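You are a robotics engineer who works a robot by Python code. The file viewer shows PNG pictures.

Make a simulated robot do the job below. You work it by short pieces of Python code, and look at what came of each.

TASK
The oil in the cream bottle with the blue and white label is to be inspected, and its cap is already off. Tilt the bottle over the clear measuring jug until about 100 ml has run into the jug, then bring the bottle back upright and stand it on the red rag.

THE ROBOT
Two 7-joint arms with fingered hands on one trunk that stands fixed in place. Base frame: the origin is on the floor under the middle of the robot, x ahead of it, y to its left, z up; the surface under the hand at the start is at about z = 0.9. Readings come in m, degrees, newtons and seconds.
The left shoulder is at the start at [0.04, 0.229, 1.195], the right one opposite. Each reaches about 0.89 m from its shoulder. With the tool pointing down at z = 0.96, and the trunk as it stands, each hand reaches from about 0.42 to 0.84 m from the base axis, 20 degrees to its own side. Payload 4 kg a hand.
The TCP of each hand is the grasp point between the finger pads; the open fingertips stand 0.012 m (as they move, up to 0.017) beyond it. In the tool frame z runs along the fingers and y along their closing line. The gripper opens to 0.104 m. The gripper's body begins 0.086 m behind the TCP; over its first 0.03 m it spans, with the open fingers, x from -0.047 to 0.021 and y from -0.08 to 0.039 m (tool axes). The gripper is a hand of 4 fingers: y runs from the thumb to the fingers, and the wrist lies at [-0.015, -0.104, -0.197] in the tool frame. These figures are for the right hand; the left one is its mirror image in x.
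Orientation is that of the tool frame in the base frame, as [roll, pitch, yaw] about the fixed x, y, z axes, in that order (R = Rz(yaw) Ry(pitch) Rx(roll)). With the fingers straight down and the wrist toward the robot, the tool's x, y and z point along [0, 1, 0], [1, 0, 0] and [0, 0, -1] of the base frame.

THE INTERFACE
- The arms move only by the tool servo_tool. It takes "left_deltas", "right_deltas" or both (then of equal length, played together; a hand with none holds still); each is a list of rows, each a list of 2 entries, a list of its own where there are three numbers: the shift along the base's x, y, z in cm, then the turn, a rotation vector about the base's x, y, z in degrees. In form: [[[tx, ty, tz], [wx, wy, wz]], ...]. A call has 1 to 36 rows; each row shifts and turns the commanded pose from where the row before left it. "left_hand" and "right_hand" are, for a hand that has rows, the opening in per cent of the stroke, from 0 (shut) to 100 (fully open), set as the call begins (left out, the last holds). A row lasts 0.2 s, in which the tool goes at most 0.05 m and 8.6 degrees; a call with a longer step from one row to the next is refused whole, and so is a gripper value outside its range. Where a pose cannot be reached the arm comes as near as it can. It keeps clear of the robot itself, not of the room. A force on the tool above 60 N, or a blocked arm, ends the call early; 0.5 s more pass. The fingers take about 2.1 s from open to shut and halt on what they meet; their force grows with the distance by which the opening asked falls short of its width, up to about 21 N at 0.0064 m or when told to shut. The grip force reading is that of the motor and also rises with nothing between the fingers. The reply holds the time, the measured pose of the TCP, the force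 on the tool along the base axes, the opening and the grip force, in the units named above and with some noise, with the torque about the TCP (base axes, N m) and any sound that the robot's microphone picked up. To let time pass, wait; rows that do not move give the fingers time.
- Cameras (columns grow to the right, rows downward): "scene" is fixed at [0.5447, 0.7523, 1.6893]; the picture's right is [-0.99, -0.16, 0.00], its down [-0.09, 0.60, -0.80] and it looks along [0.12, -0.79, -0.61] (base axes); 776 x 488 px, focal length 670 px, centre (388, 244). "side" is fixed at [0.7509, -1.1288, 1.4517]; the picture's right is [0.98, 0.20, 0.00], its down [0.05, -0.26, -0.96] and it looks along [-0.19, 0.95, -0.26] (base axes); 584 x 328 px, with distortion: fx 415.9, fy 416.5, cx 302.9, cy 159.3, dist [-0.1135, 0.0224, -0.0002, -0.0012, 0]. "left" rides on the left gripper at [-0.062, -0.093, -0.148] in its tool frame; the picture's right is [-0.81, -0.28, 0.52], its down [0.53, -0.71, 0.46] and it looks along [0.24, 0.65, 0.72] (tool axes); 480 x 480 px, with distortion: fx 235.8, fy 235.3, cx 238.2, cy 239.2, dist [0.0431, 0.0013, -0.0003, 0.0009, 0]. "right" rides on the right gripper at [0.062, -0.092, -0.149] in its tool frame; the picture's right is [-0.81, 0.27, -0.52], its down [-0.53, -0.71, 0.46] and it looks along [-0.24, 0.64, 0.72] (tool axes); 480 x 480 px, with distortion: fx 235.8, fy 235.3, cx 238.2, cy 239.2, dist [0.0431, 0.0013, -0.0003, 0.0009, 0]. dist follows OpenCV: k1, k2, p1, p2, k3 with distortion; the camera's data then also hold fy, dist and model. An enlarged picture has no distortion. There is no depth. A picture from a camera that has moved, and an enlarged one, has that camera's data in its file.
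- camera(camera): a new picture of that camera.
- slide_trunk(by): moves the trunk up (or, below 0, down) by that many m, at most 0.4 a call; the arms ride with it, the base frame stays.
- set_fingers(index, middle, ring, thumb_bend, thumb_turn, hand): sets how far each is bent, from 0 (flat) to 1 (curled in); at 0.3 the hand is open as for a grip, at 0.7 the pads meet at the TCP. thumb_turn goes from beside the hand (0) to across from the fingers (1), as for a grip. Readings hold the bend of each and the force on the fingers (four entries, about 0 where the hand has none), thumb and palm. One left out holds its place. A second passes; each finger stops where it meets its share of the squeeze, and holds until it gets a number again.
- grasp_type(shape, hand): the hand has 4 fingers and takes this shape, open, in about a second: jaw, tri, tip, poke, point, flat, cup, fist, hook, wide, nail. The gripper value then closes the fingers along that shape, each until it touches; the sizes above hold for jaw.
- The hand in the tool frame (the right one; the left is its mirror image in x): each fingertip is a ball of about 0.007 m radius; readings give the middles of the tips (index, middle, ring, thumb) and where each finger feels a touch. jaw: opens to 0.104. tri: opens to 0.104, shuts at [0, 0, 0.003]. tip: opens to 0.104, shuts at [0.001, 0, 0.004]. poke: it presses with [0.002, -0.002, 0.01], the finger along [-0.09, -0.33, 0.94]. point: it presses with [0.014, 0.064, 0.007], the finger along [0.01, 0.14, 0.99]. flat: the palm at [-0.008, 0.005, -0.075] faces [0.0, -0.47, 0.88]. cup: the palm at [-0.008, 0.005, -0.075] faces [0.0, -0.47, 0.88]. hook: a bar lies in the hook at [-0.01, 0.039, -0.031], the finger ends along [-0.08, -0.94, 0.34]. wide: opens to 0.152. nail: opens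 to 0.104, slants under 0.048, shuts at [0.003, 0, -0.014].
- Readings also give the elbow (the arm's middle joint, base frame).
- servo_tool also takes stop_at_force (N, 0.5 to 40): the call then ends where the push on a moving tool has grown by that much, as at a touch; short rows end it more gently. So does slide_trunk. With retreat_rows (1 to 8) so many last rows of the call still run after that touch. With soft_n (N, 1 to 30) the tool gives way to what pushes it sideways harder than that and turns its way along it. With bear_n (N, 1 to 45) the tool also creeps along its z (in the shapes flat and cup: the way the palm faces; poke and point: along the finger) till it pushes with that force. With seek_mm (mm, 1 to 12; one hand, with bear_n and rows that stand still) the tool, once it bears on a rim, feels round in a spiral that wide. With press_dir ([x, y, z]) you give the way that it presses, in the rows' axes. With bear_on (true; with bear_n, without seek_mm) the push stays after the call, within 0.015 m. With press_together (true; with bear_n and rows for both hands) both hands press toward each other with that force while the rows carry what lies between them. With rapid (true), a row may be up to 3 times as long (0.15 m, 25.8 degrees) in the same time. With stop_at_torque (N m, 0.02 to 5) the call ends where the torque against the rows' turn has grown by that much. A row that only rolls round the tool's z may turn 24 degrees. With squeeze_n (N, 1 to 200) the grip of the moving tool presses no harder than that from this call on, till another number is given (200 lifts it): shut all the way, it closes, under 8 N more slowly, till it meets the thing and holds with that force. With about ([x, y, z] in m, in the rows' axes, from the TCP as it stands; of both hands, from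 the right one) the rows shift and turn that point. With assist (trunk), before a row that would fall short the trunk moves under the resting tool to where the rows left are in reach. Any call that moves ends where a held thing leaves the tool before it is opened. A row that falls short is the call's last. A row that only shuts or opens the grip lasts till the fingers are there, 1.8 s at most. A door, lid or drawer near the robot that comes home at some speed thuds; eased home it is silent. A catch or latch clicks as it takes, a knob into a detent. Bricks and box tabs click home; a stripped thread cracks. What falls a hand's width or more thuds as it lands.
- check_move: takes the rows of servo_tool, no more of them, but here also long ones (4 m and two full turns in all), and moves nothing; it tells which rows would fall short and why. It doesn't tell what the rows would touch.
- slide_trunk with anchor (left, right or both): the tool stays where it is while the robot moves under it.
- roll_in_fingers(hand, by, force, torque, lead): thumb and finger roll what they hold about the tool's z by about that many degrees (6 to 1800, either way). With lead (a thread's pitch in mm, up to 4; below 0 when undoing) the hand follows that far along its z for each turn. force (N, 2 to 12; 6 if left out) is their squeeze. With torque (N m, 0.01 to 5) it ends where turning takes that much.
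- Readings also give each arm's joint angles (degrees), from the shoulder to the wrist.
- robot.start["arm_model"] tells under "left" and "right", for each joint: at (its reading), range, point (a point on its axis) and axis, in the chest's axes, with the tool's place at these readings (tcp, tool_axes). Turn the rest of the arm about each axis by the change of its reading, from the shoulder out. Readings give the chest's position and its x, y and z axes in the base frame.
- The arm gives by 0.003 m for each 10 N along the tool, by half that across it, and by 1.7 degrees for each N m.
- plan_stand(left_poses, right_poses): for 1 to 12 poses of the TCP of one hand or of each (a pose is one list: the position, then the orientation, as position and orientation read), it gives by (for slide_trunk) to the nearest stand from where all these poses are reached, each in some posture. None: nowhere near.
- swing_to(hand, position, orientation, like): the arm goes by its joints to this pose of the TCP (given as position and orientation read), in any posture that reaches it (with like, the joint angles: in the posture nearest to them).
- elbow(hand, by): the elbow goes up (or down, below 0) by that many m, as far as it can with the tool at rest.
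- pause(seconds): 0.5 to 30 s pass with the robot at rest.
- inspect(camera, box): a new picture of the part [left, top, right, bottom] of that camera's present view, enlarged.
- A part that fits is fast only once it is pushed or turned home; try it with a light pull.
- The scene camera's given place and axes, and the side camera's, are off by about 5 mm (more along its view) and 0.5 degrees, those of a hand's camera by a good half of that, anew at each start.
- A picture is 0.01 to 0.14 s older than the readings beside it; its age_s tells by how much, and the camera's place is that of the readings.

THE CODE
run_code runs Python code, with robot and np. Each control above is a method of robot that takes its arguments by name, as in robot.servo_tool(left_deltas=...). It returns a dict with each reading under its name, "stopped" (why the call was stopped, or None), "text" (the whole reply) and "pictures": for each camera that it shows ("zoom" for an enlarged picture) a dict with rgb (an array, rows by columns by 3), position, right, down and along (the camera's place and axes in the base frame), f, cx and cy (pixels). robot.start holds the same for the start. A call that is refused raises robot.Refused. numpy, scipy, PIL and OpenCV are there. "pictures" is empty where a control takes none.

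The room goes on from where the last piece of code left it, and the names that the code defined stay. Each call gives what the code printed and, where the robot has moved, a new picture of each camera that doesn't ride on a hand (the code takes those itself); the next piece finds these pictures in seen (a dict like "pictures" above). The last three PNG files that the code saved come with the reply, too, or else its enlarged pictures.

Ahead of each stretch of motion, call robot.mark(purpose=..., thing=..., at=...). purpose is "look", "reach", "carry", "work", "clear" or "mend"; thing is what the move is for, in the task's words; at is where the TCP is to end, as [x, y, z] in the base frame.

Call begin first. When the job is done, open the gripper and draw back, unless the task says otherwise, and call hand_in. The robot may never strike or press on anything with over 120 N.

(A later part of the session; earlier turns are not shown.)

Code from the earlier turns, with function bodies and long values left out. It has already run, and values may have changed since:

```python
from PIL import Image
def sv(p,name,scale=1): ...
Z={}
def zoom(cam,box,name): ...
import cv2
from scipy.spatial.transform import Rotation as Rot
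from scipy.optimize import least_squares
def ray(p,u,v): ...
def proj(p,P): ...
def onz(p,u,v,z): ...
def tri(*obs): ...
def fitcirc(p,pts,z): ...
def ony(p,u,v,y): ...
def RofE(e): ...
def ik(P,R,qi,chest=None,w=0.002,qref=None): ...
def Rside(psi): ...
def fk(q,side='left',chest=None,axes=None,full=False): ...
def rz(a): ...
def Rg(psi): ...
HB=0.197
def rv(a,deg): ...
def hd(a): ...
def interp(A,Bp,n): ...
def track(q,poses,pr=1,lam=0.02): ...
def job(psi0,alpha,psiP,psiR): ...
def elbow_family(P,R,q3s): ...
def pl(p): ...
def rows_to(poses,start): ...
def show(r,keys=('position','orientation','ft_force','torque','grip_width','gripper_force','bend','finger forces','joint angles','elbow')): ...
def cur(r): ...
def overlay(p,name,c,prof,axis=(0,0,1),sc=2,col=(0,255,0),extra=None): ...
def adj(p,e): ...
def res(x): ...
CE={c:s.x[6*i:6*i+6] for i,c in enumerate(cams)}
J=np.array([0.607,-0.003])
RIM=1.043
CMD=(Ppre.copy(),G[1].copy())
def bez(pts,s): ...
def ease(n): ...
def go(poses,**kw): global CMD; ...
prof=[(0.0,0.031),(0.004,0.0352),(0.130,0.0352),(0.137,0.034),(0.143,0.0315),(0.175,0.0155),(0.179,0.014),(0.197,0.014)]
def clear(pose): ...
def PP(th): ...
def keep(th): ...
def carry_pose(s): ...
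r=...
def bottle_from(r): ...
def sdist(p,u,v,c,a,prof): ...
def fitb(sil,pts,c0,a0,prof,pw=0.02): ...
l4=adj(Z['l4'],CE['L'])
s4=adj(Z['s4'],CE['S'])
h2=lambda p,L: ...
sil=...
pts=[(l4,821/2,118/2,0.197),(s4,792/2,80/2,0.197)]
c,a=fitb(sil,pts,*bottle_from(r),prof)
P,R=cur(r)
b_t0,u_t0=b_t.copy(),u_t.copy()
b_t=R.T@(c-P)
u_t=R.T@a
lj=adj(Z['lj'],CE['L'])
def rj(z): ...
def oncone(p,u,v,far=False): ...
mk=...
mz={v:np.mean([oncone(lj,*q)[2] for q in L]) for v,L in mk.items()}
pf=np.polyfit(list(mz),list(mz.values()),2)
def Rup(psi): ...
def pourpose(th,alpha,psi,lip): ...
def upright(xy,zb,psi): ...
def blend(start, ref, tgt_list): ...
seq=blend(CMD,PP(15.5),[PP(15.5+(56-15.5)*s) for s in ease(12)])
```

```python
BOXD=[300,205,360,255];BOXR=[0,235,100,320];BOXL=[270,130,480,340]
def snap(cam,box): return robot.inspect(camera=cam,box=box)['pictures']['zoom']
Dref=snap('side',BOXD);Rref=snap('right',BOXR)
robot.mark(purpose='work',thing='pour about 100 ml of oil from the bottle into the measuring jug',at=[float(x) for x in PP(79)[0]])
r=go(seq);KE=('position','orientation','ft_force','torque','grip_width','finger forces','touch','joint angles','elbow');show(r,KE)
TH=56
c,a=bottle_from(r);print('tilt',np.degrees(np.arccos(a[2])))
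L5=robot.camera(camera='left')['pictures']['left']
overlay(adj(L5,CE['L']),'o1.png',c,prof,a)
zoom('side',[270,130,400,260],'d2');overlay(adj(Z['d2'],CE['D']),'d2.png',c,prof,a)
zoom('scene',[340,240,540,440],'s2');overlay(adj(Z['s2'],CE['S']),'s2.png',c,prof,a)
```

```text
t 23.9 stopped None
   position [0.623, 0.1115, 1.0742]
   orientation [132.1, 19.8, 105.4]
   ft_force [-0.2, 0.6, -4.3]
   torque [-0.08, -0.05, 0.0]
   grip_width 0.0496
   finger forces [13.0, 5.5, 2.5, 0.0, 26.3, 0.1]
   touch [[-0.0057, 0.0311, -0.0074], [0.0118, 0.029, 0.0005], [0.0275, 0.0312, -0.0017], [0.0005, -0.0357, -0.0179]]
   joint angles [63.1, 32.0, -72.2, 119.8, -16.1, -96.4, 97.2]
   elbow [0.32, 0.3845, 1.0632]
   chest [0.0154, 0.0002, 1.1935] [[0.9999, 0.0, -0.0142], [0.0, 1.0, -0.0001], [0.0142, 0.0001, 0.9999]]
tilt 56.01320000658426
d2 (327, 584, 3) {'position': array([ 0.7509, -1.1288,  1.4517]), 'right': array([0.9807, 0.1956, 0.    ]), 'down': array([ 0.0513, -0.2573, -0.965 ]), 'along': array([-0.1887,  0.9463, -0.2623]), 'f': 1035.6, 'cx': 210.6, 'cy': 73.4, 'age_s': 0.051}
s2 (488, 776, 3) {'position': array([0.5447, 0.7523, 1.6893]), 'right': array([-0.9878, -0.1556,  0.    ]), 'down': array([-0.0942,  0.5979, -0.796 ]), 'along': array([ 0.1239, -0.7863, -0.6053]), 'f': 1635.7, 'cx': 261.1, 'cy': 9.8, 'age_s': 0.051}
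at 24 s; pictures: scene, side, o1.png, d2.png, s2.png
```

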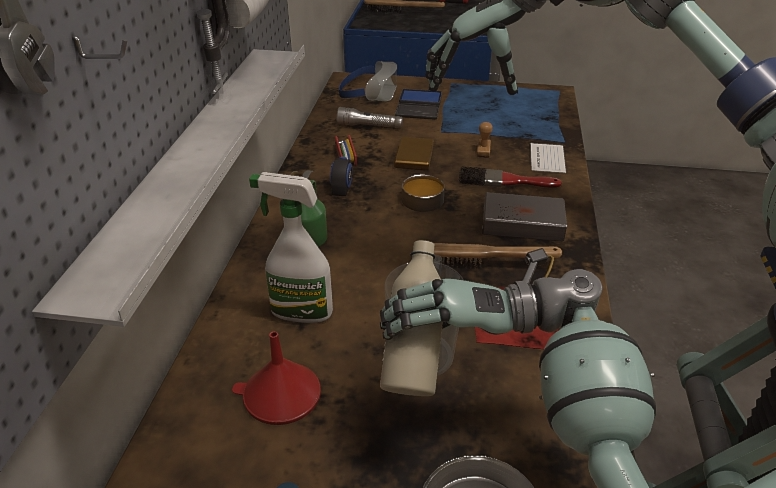

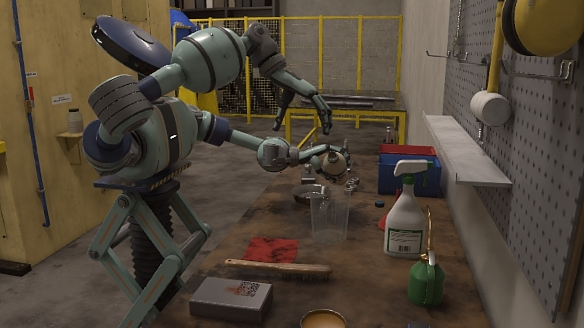

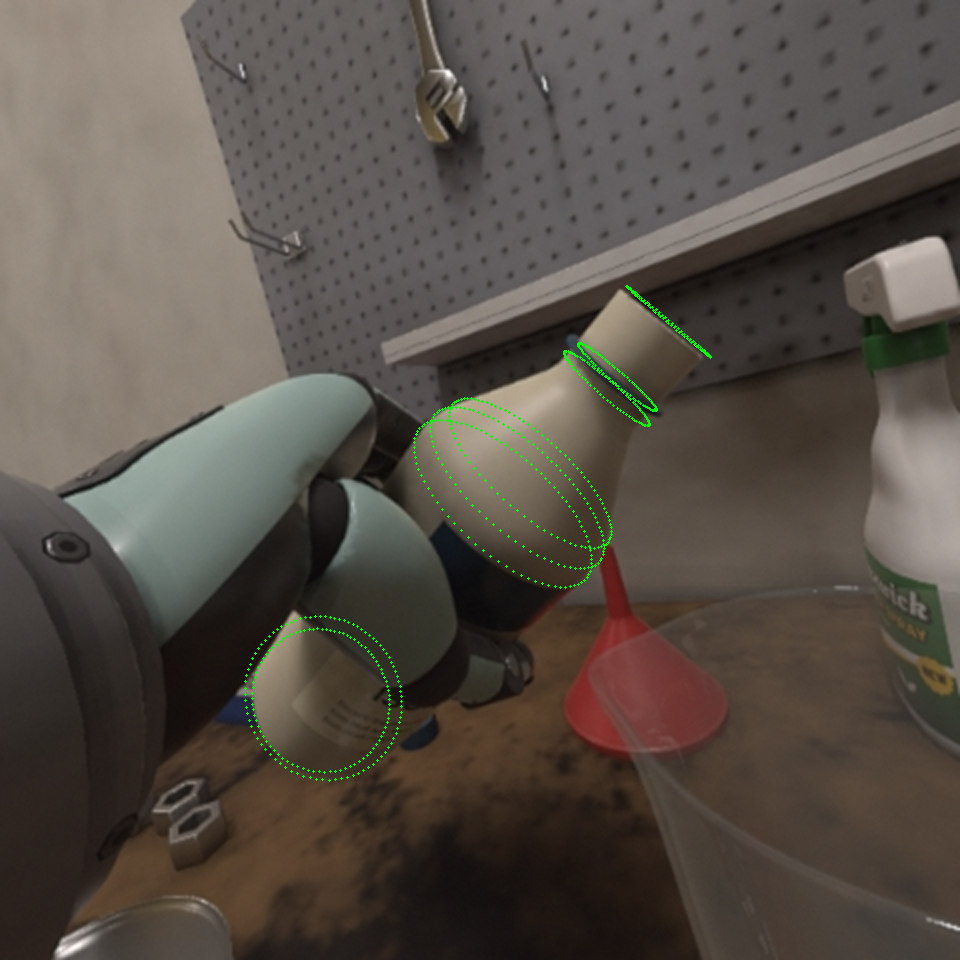

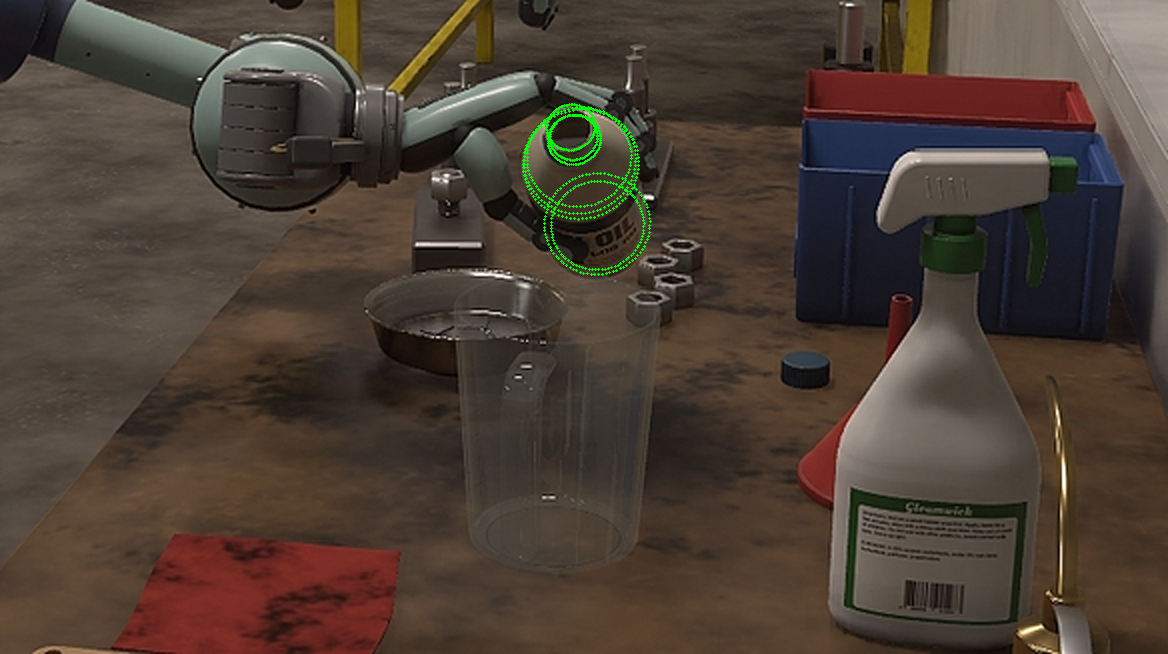

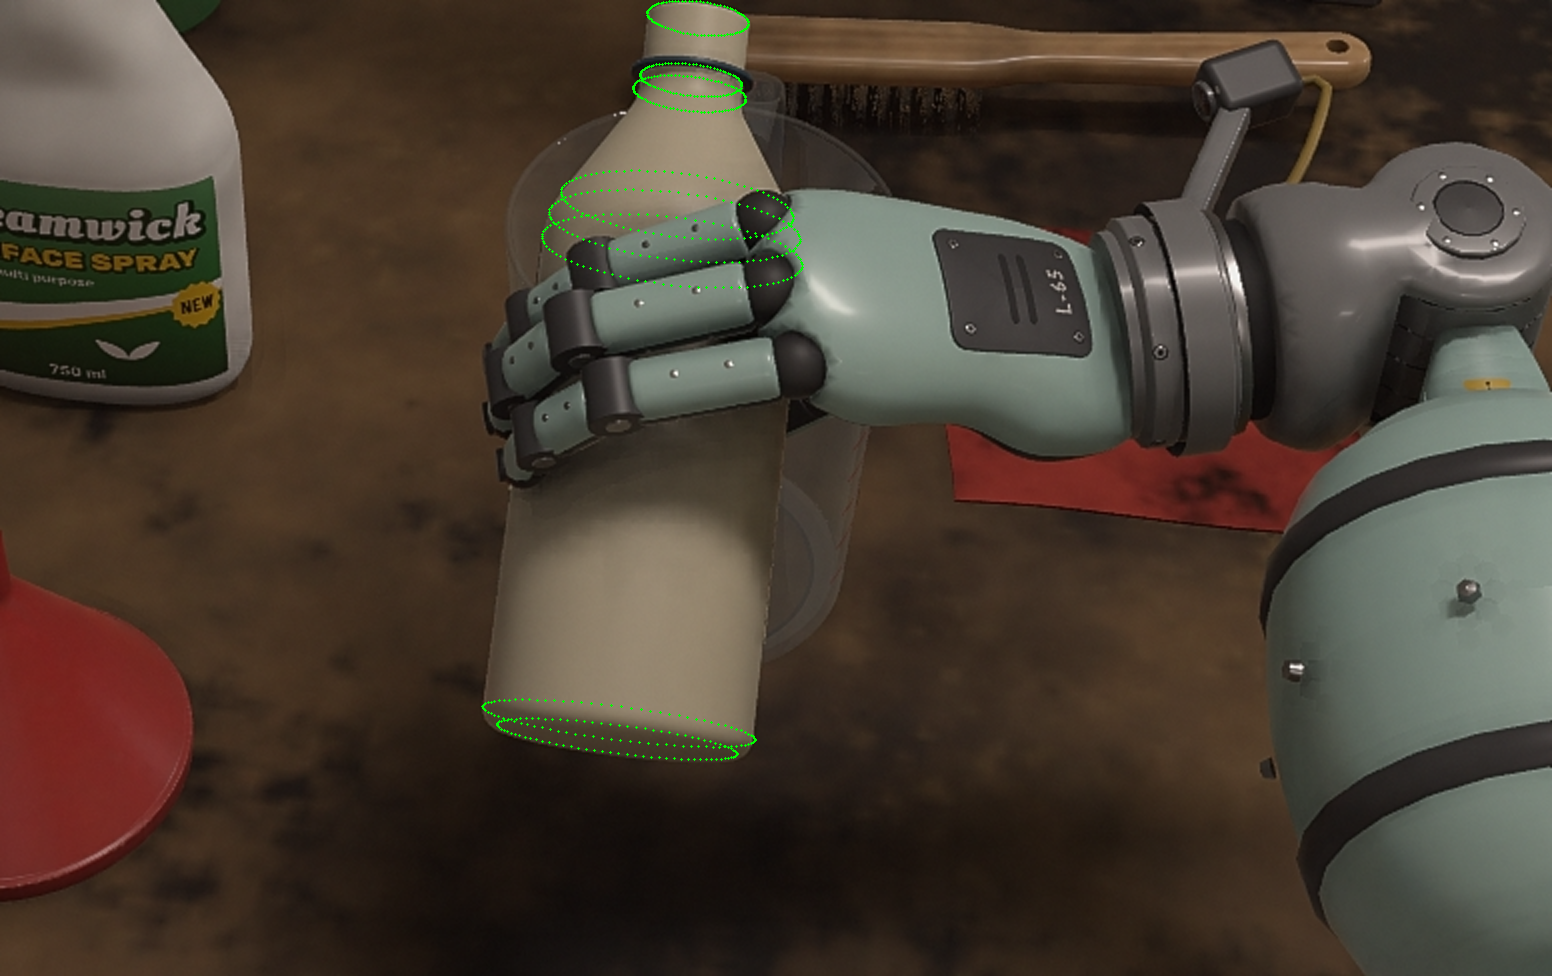

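```python
def tilt(to,n,hold=0):
    global TH
    r=go([PP(TH+(to-TH)*s) for s in (ease(n) if n>2 else np.arange(1,n+1)/n)]+[PP(to)]*hold);TH=to
    c,a=bottle_from(r)
    print('t',r['clock'],'cmd',to,'tilt',round(np.degrees(np.arccos(a[2])),2),'F',r.get('left_mean force',r['left_ft_force']),'w',r['left_grip_width'],r['stopped'],r.get('sound'))
    return r
def look(name='v.png',rings=True):
    d=snap('side',BOXD);m=snap('side',[305,145,355,245]);rr_=snap('right',BOXR);l=robot.camera(camera='left')['pictures']['left']
    up=lambda im,h:cv2.resize(im,(int(im.shape[1]*h/im.shape[0]),h),interpolation=cv2.INTER_CUBIC)
    top=np.hstack([up(d['rgb'][:,110:474],654),up(m['rgb'][:,200:384],654)])
    bot=np.hstack([up(rr_['rgb'],548),up(l['rgb'],548)])
    W=max(top.shape[1],bot.shape[1]);pad=lambda a:np.pad(a,((0,0),(0,W-a.shape[1]),(0,0)))
    im=np.vstack([pad(top),pad(bot)]);im=(255*(im/255.)**0.75).astype(np.uint8)
    Image.fromarray(im).save(name);return d,m,rr_,l
r=tilt(68,7,hold=3);V=look()
```

```text
t 26.0 cmd 68 tilt 67.75 F [-0.15, -0.05, -4.71] w 0.0492 None None
at 26 s; pictures: scene, side, v.png
```

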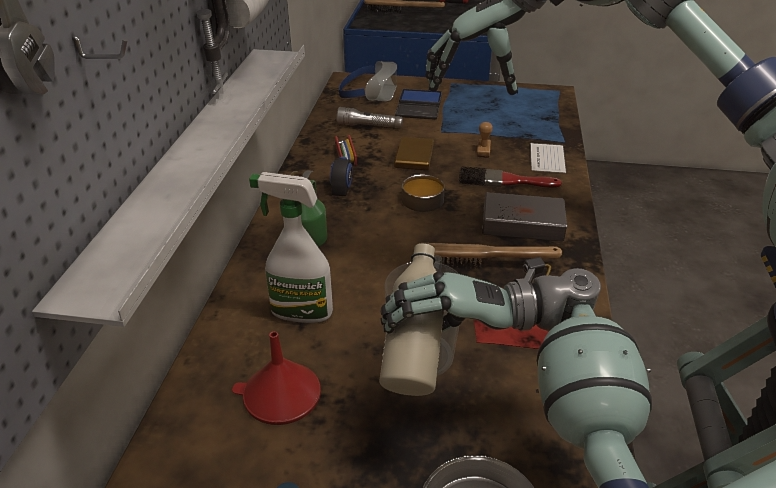

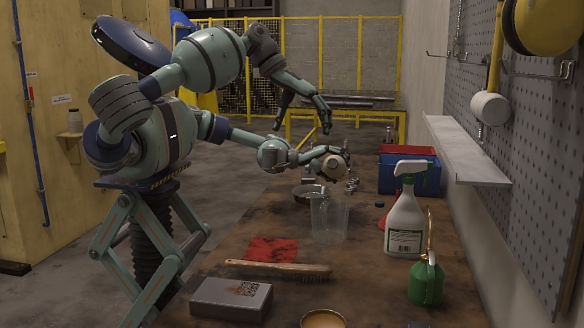

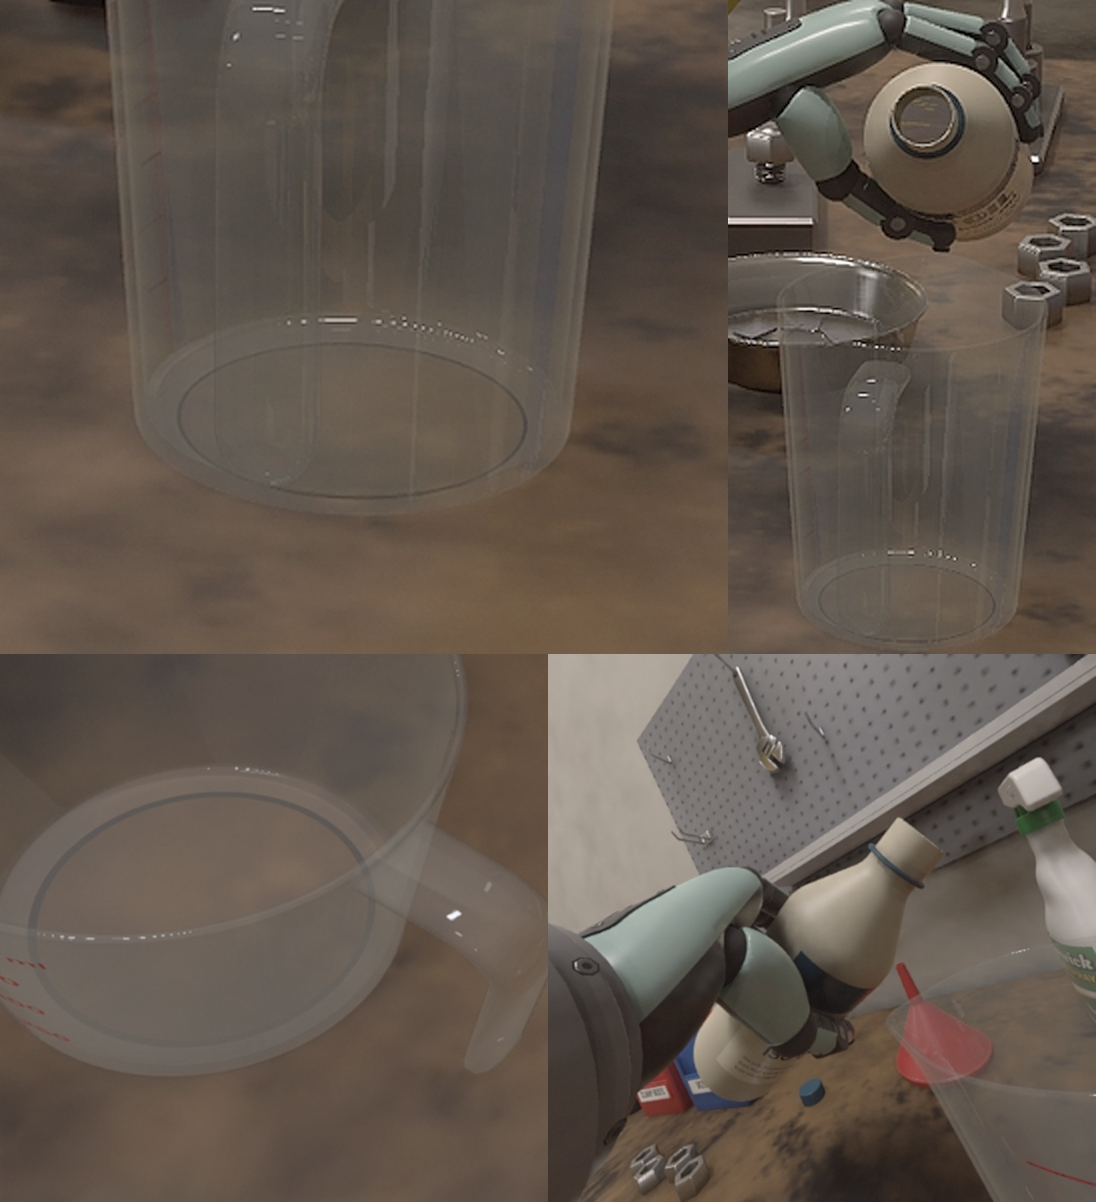

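```python
r=tilt(72,4,hold=3);V=look()
```

```text
t 27.7 cmd 72 tilt 71.85 F [0.26, 0.23, -4.71] w 0.0492 None None
at 28 s; pictures: scene, side, v.png
```

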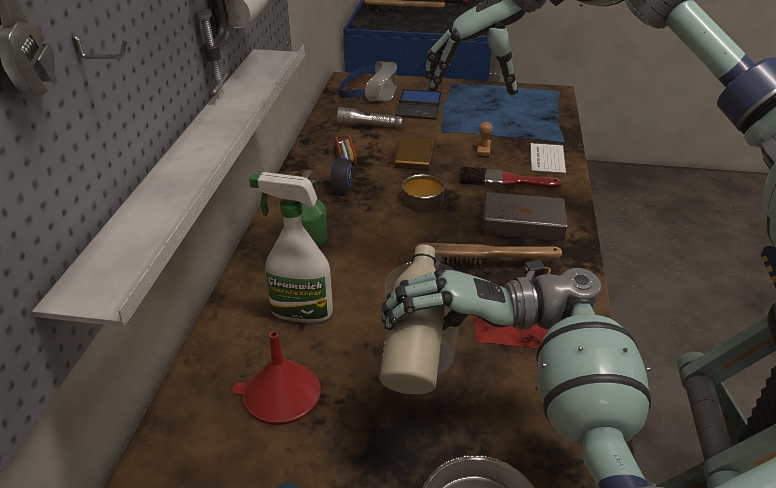

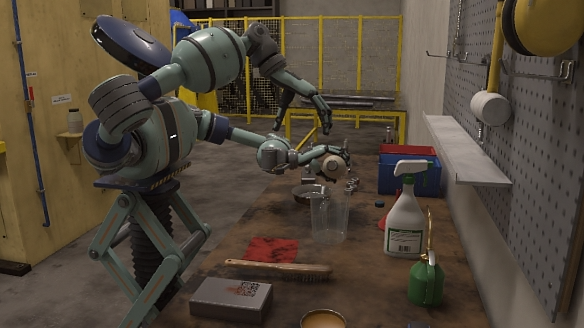

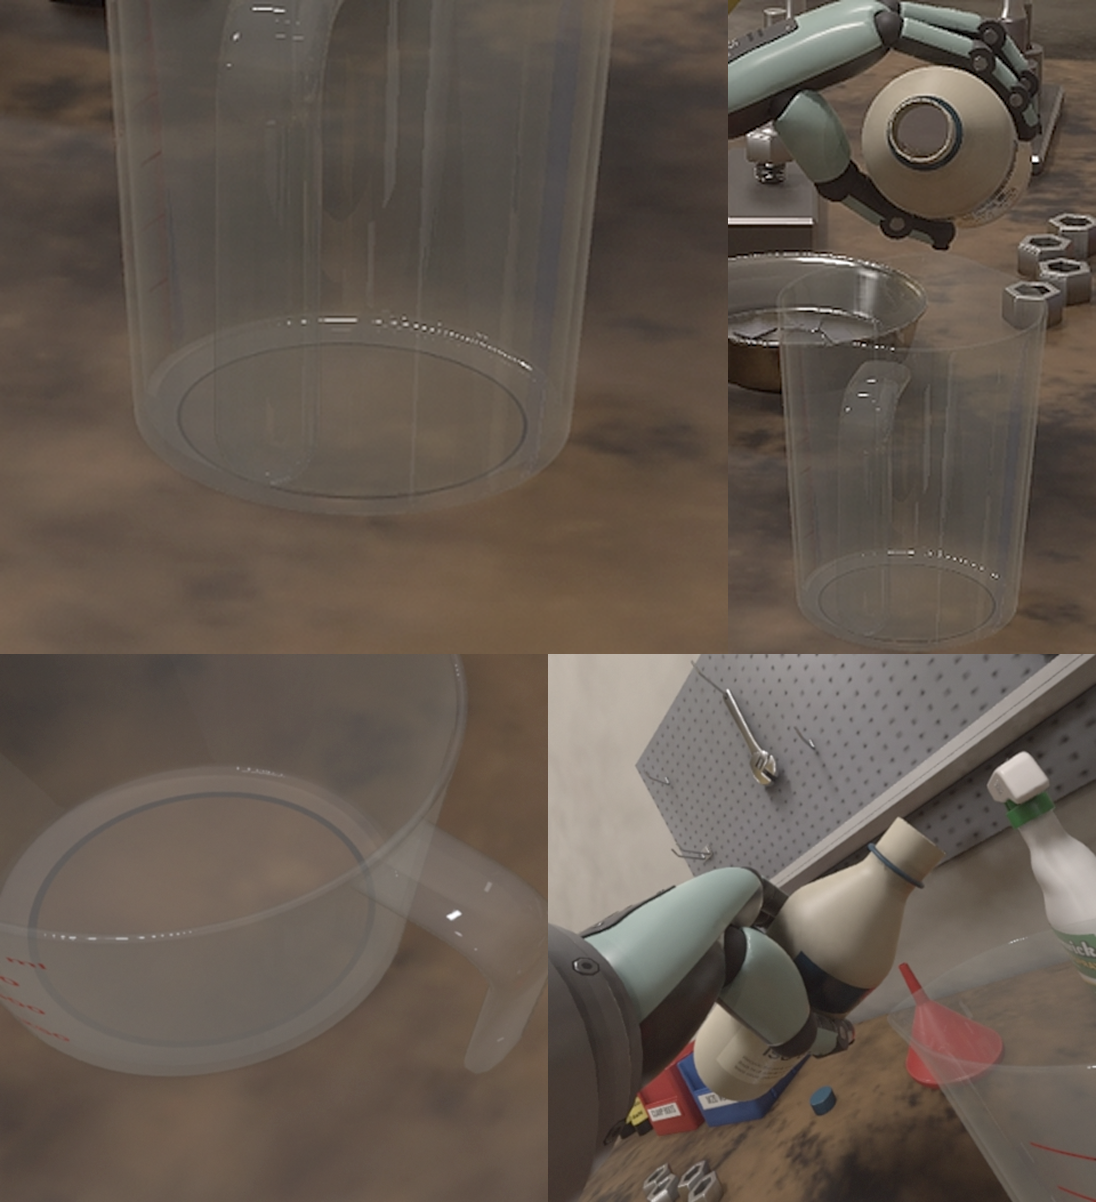

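```python
r=tilt(75,3,hold=3);V=look()
```

```text
t 29.3 cmd 75 tilt 74.71 F [-0.08, 0.08, -4.96] w 0.0492 None None
at 30 s; pictures: scene, side, v.png
```

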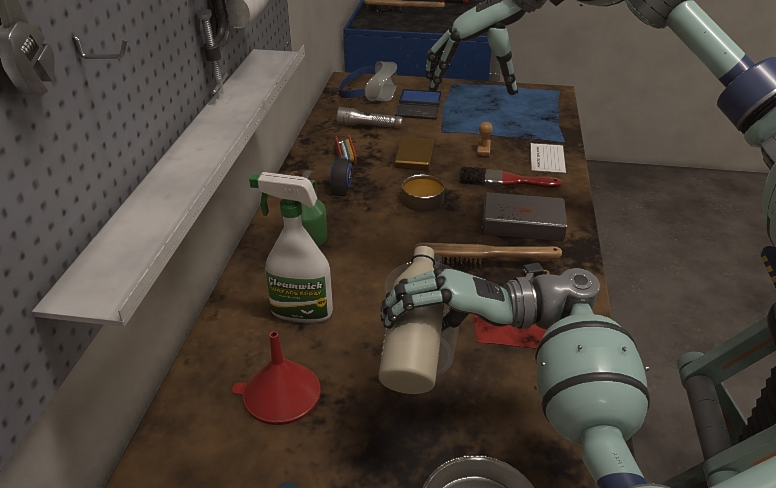

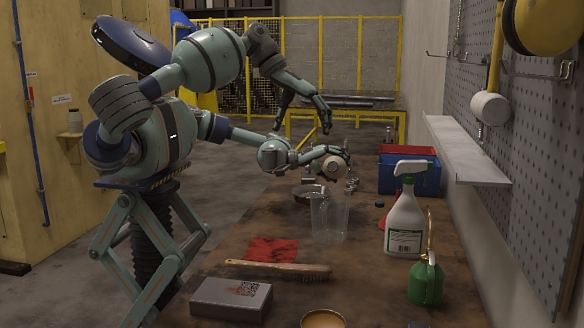

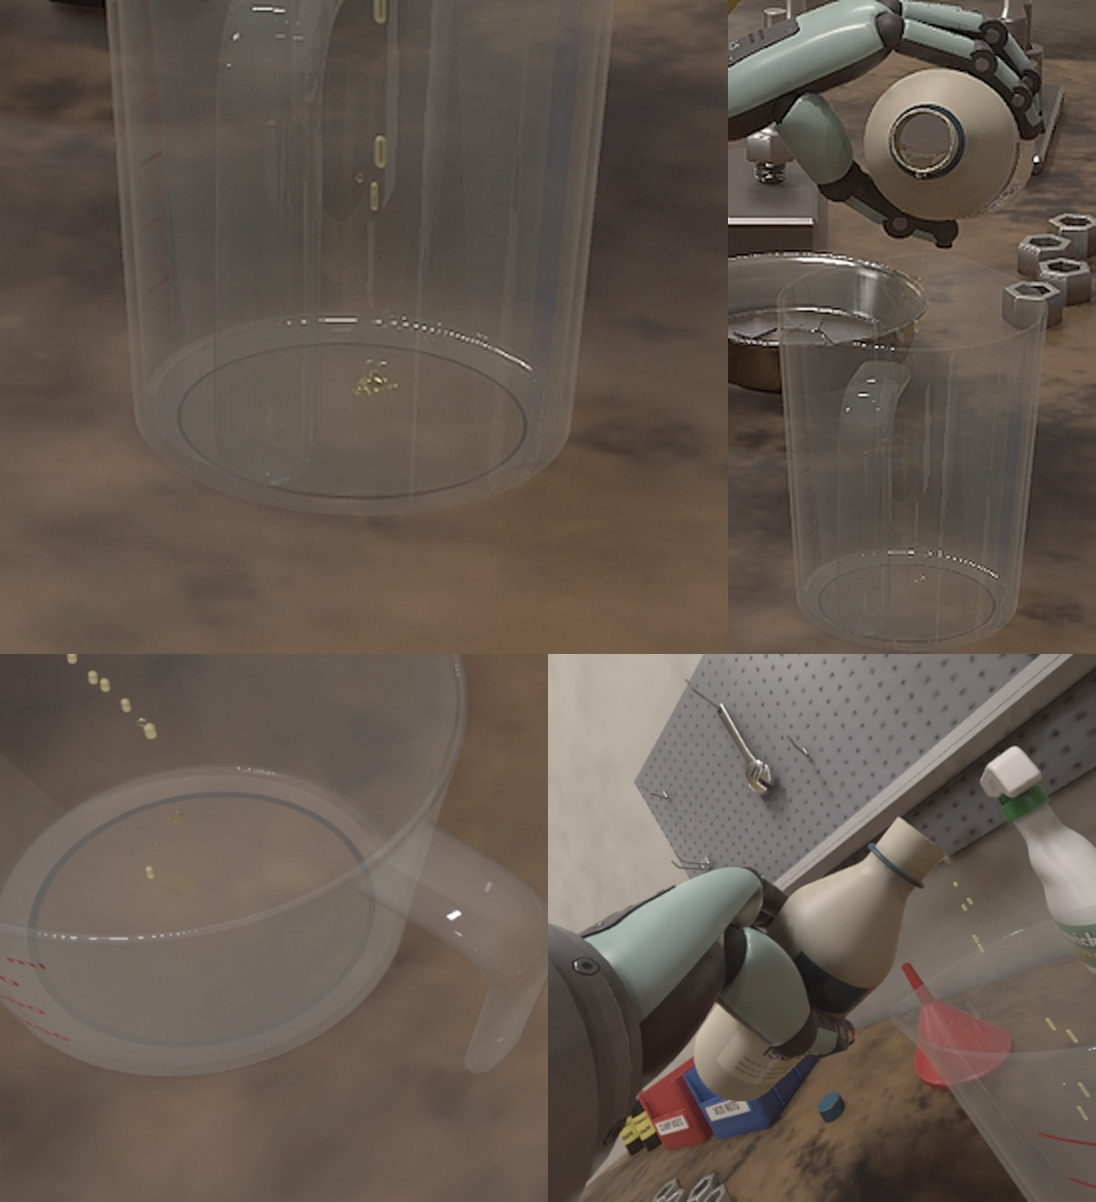

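```python
r=tilt(78.5,5,hold=8);V=look()
```

```text
t 35.6 cmd 78.5 tilt 78.4 F [0.0, 0.05, -4.7] w 0.0491 None None
at 37 s; pictures: scene, side, v.png
```

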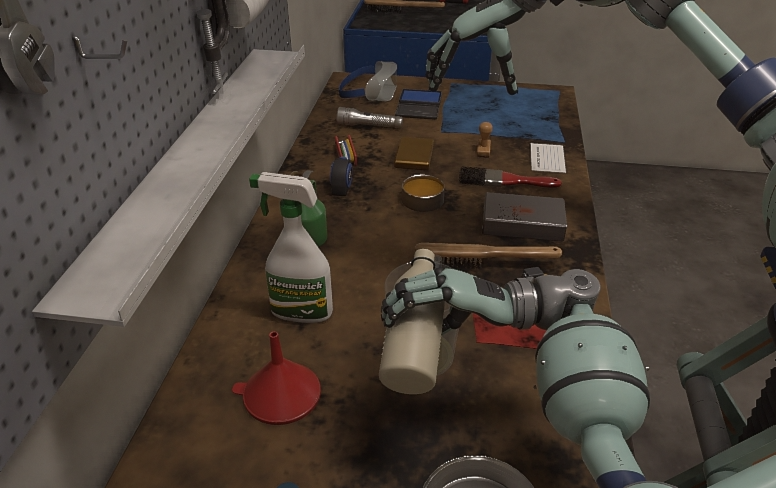

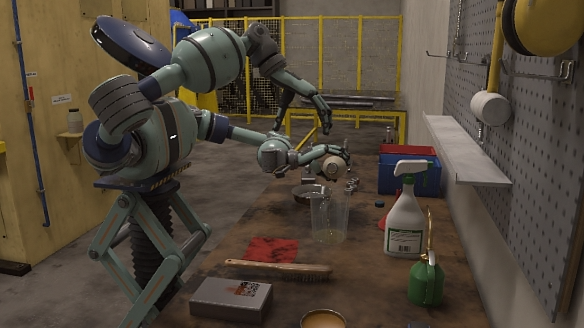

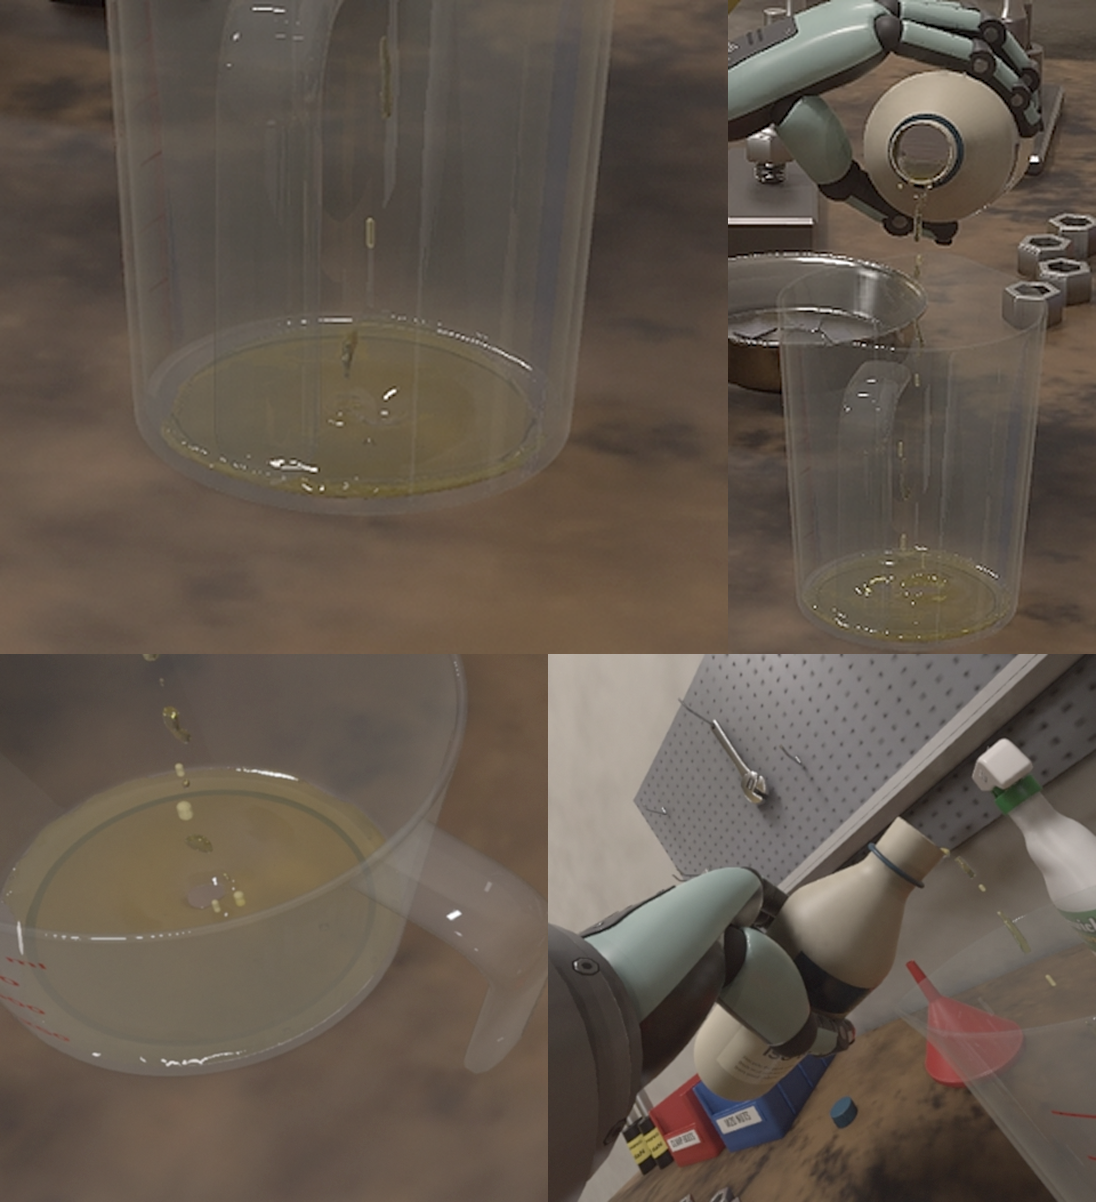

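```python
d=snap('side',BOXD)
dA=adj(Dref,CE['D'])
def yel(p):
    x=cv2.GaussianBlur(p['rgb'].astype(np.float32),(0,0),1.2);return ((x[...,0]+x[...,1])/2-x[...,2])/x.mean(2)
# anchor the jug's axis in this view on its foot ring
cJ=fitcirc(dA,[(110+u/2,v/2) for u,v in [(178,418),(230,363),(352,343),(480,368),(527,422),(470,477),(352,497),(235,477)]],0.901);print(cJ)
cJ=cJ[0]
def rin(z): return 0.0478+(0.0572-0.0478)*(z-0.903)/(RIM-0.903)
def ring(z,r=None,t=np.linspace(0,2*np.pi,200)):
    r=rin(z) if r is None else r
    return proj(dA,np.c_[cJ[0]+r*np.cos(t),cJ[1]+r*np.sin(t),np.full(len(t),z)])
def vol(z): return float(np.interp(z,np.polyval(pf,np.arange(-20,400)),np.arange(-20,400)))
from scipy.ndimage import map_coordinates as mc
def level(d,zmax=0.925):
    Y=yel(d)-yel(Dref);t=np.radians(np.linspace(60,135,60));zs=np.arange(0.900,zmax,0.0001)
    pro=np.array([np.median(mc(Y,ring(z,t=t).T[::-1],order=1)) for z in zs])
    g=pro[:-16]-pro[16:];z=zs[8+g.argmax()];return round(z,4),round(vol(z)),round(float(g.max()),3)
def showlevel(d,name='lv.png'):
    im=cv2.resize((255*(d['rgb'][90:290,150:430]/255.)**0.75).astype(np.uint8),None,fx=4,fy=4,interpolation=cv2.INTER_CUBIC)
    for v,col in ((50,(0,200,255)),(100,(0,255,0)),(125,(255,60,60))):
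        for u,w in ring(np.polyval(pf,v))[::3]: cv2.circle(im,(int((u-150+.5)*4),int((w-90+.5)*4)),1,col,-1)
    Image.fromarray(im).save(name)
print(level(V[0]),level(d));showlevel(d)
```

```text
(array([ 0.6061, -0.0065]), np.float64(0.04), array([-0.0001, -0.0006, -0.0003,  0.0009,  0.0002, -0.001 , -0.0001,
        0.001 ]))
(np.float64(0.9019), 4, 0.104) (np.float64(0.9062), 36, 0.106)
at 39 s; pictures: lv.png
```

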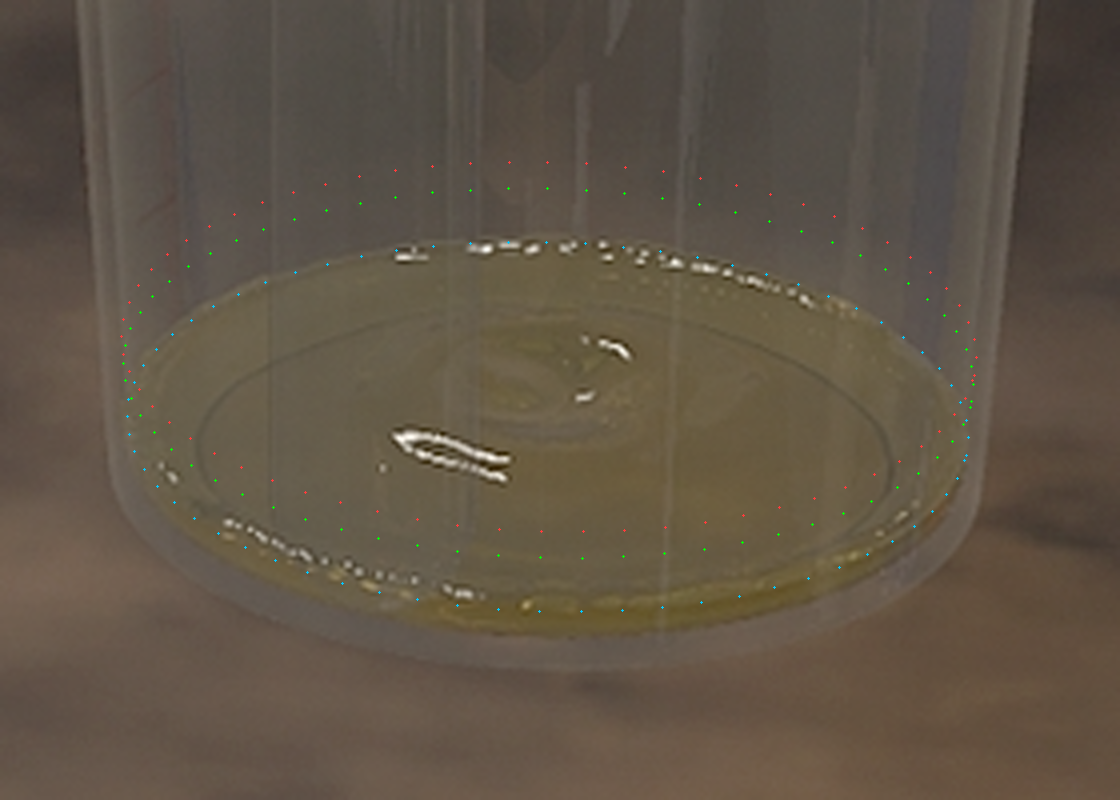

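```python
d=snap('side',BOXD)
def redmap(p):
    x=cv2.GaussianBlur(p['rgb'].astype(np.float32),(0,0),0.7);m=(x[...,0]-x[...,1])/x.mean(2);return m-cv2.GaussianBlur(m,(0,0),5)
Rm=(redmap(Dref)+redmap(V[0]))/2
im=cv2.resize(np.clip(128+Rm[0:260,150:260]*1800,0,255).astype(np.uint8),None,fx=4,fy=4,interpolation=cv2.INTER_CUBIC);im=np.dstack([im]*3);im2=im.copy()
az={}
for v,L in mk.items():
    az[v]=[np.arctan2(*(oncone(lj,*q)[:2]-J)[::-1])%(2*np.pi) for q in L]
    z=np.polyval(pf,v)
    for u,w in ring(z,rj(z),np.linspace(*az[v],8)): cv2.circle(im2,(int((u-150+.5)*4),int((w+.5)*4)),1,(0,255,0),-1)
print({k:np.degrees(v).round() for k,v in az.items()})
Image.fromarray(np.hstack([im,im2])).save('m.png')
print(level(d));showlevel(d)
```

```text
{1000: array([154., 172.]), 875: array([154., 164.]), 750: array([154., 172.]), 625: array([154., 164.]), 500: array([154., 172.]), 375: array([154., 164.]), 250: array([154., 172.]), 125: array([154., 164.])}
(np.float64(0.9084), 52, 0.125)
at 42 s; pictures: m.png, lv.png
```

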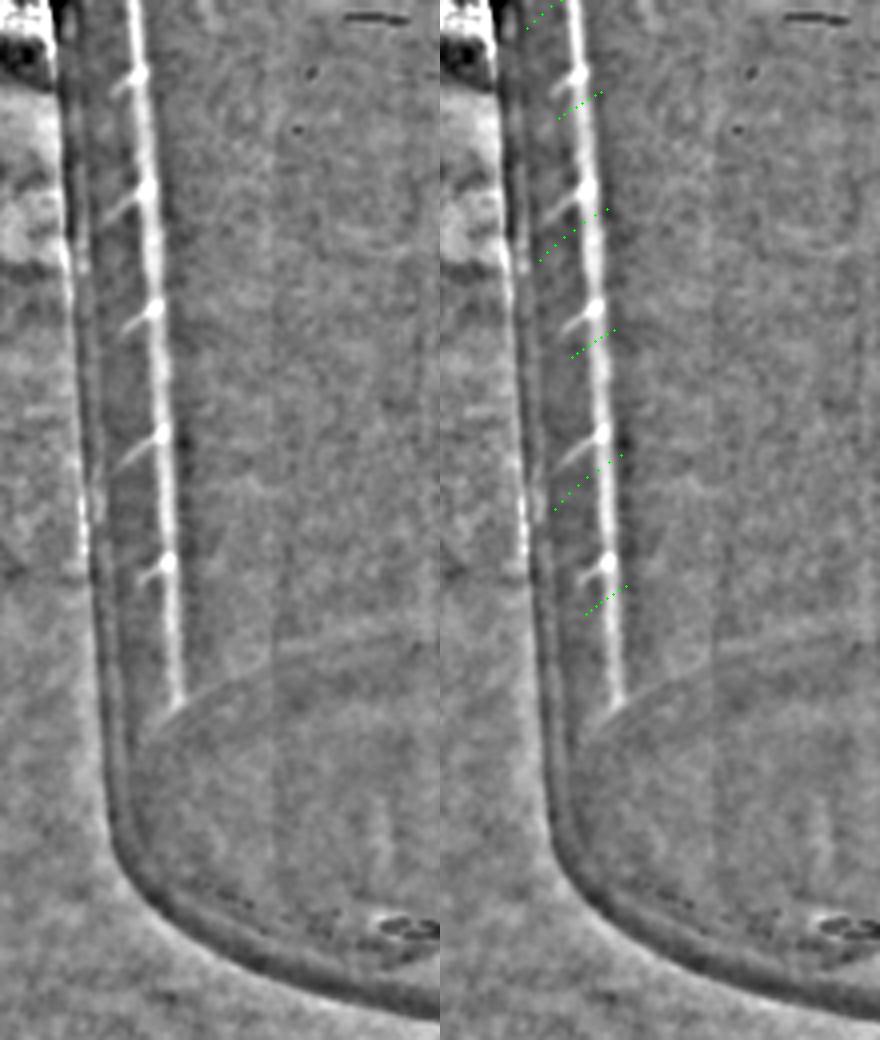

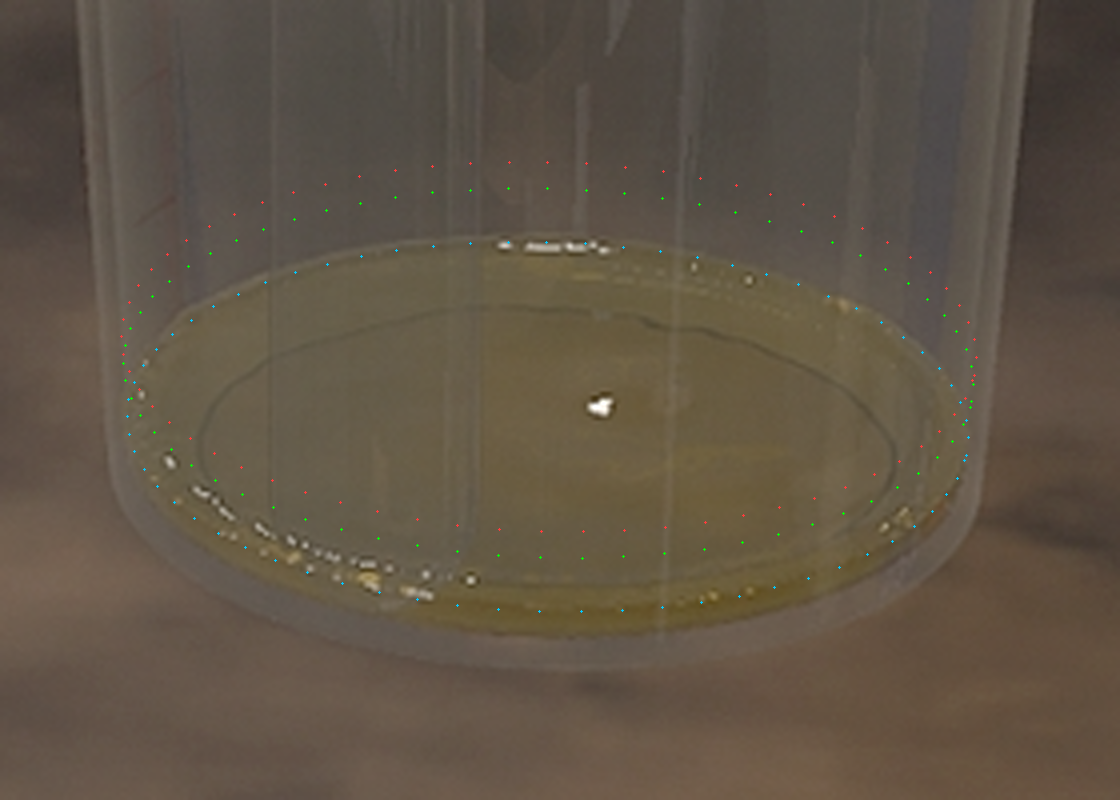

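```python
pf0=pf.copy();pf=pf0+np.array([0,0,0.003])
r=tilt(80.5,4,hold=10)
d=snap('side',BOXD);print(level(d));showlevel(d)
rr_=snap('right',BOXR);sv(rr_,'r.png',2)
```

```text
t 47.0 cmd 80.5 tilt 80.27 F [-0.04, -0.06, -4.55] w 0.0491 None None
(np.float64(0.9109), 48, 0.108)
at 48 s; pictures: scene, side, lv.png, r.png
```

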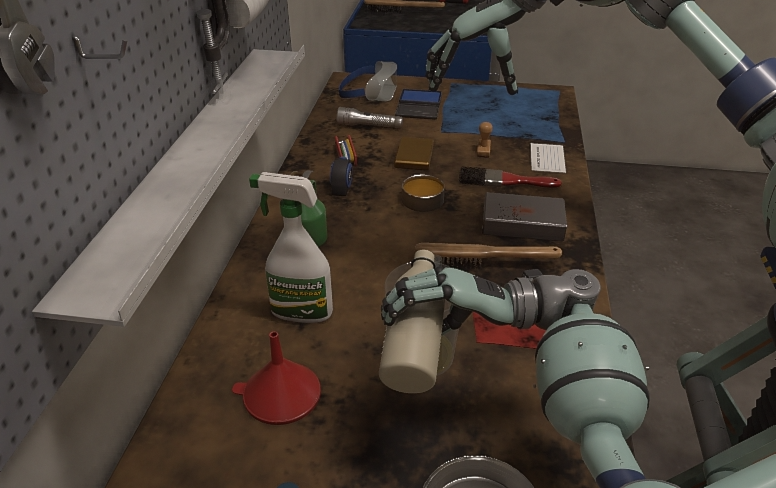

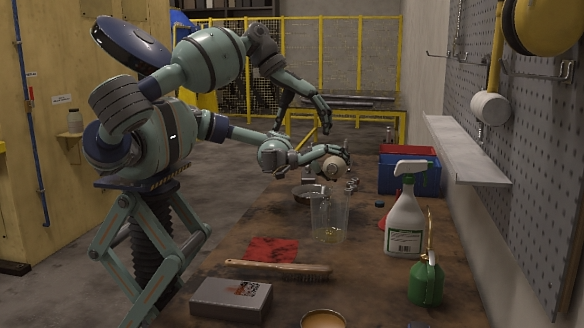

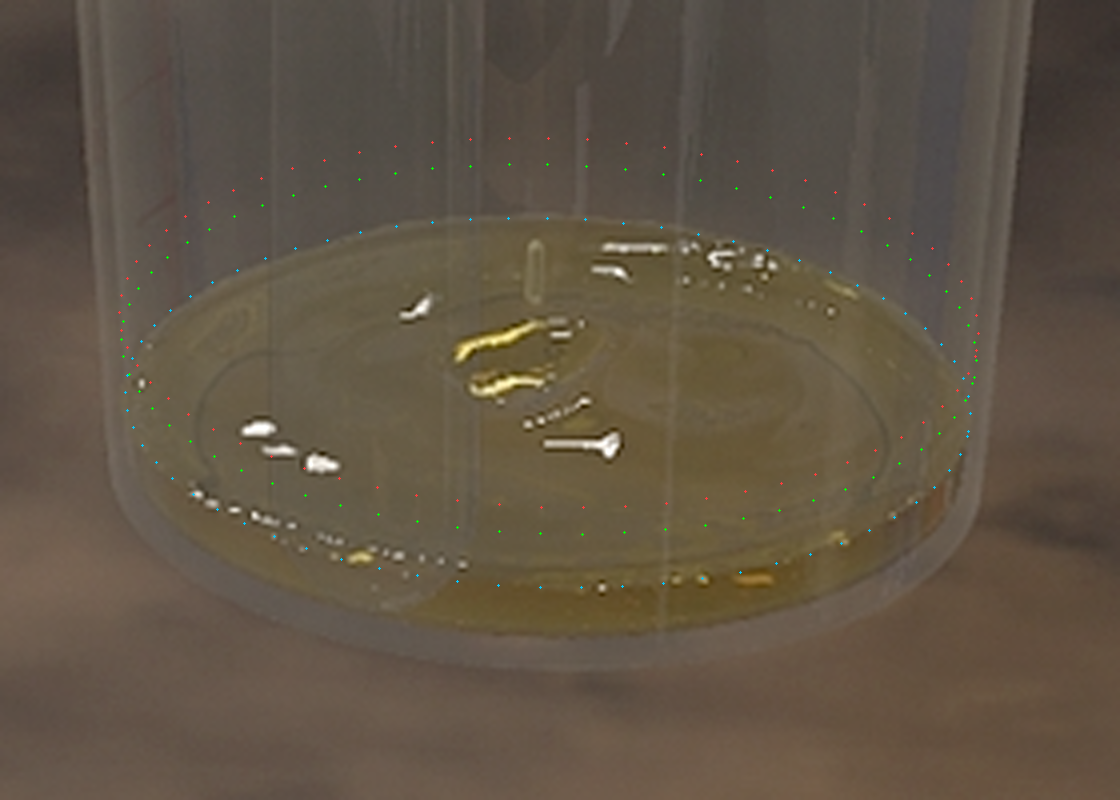

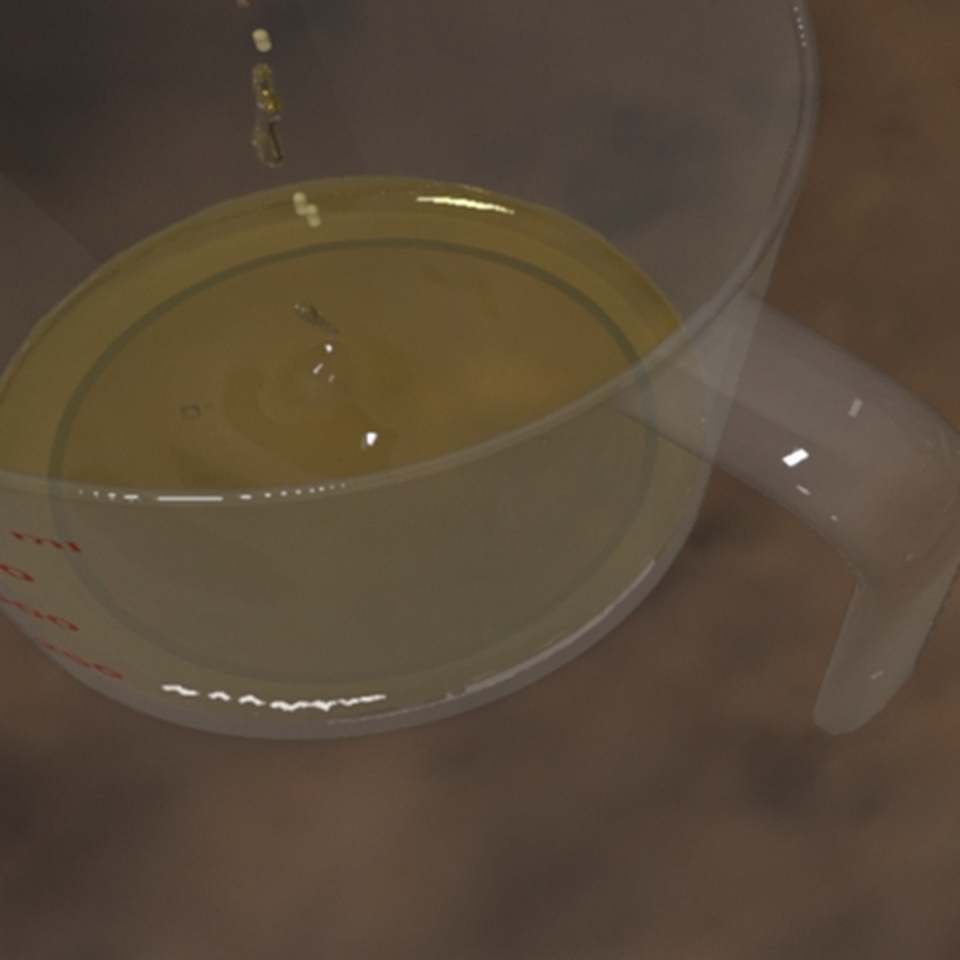

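```python
r=tilt(81.6,3,hold=10)
d=snap('side',BOXD);print(level(d));showlevel(d)
```

```text
t 53.5 cmd 81.6 tilt 81.36 F [-0.02, -0.04, -4.28] w 0.0491 None None
(np.float64(0.9135), 68, 0.117)
at 54 s; pictures: scene, side, lv.png
```

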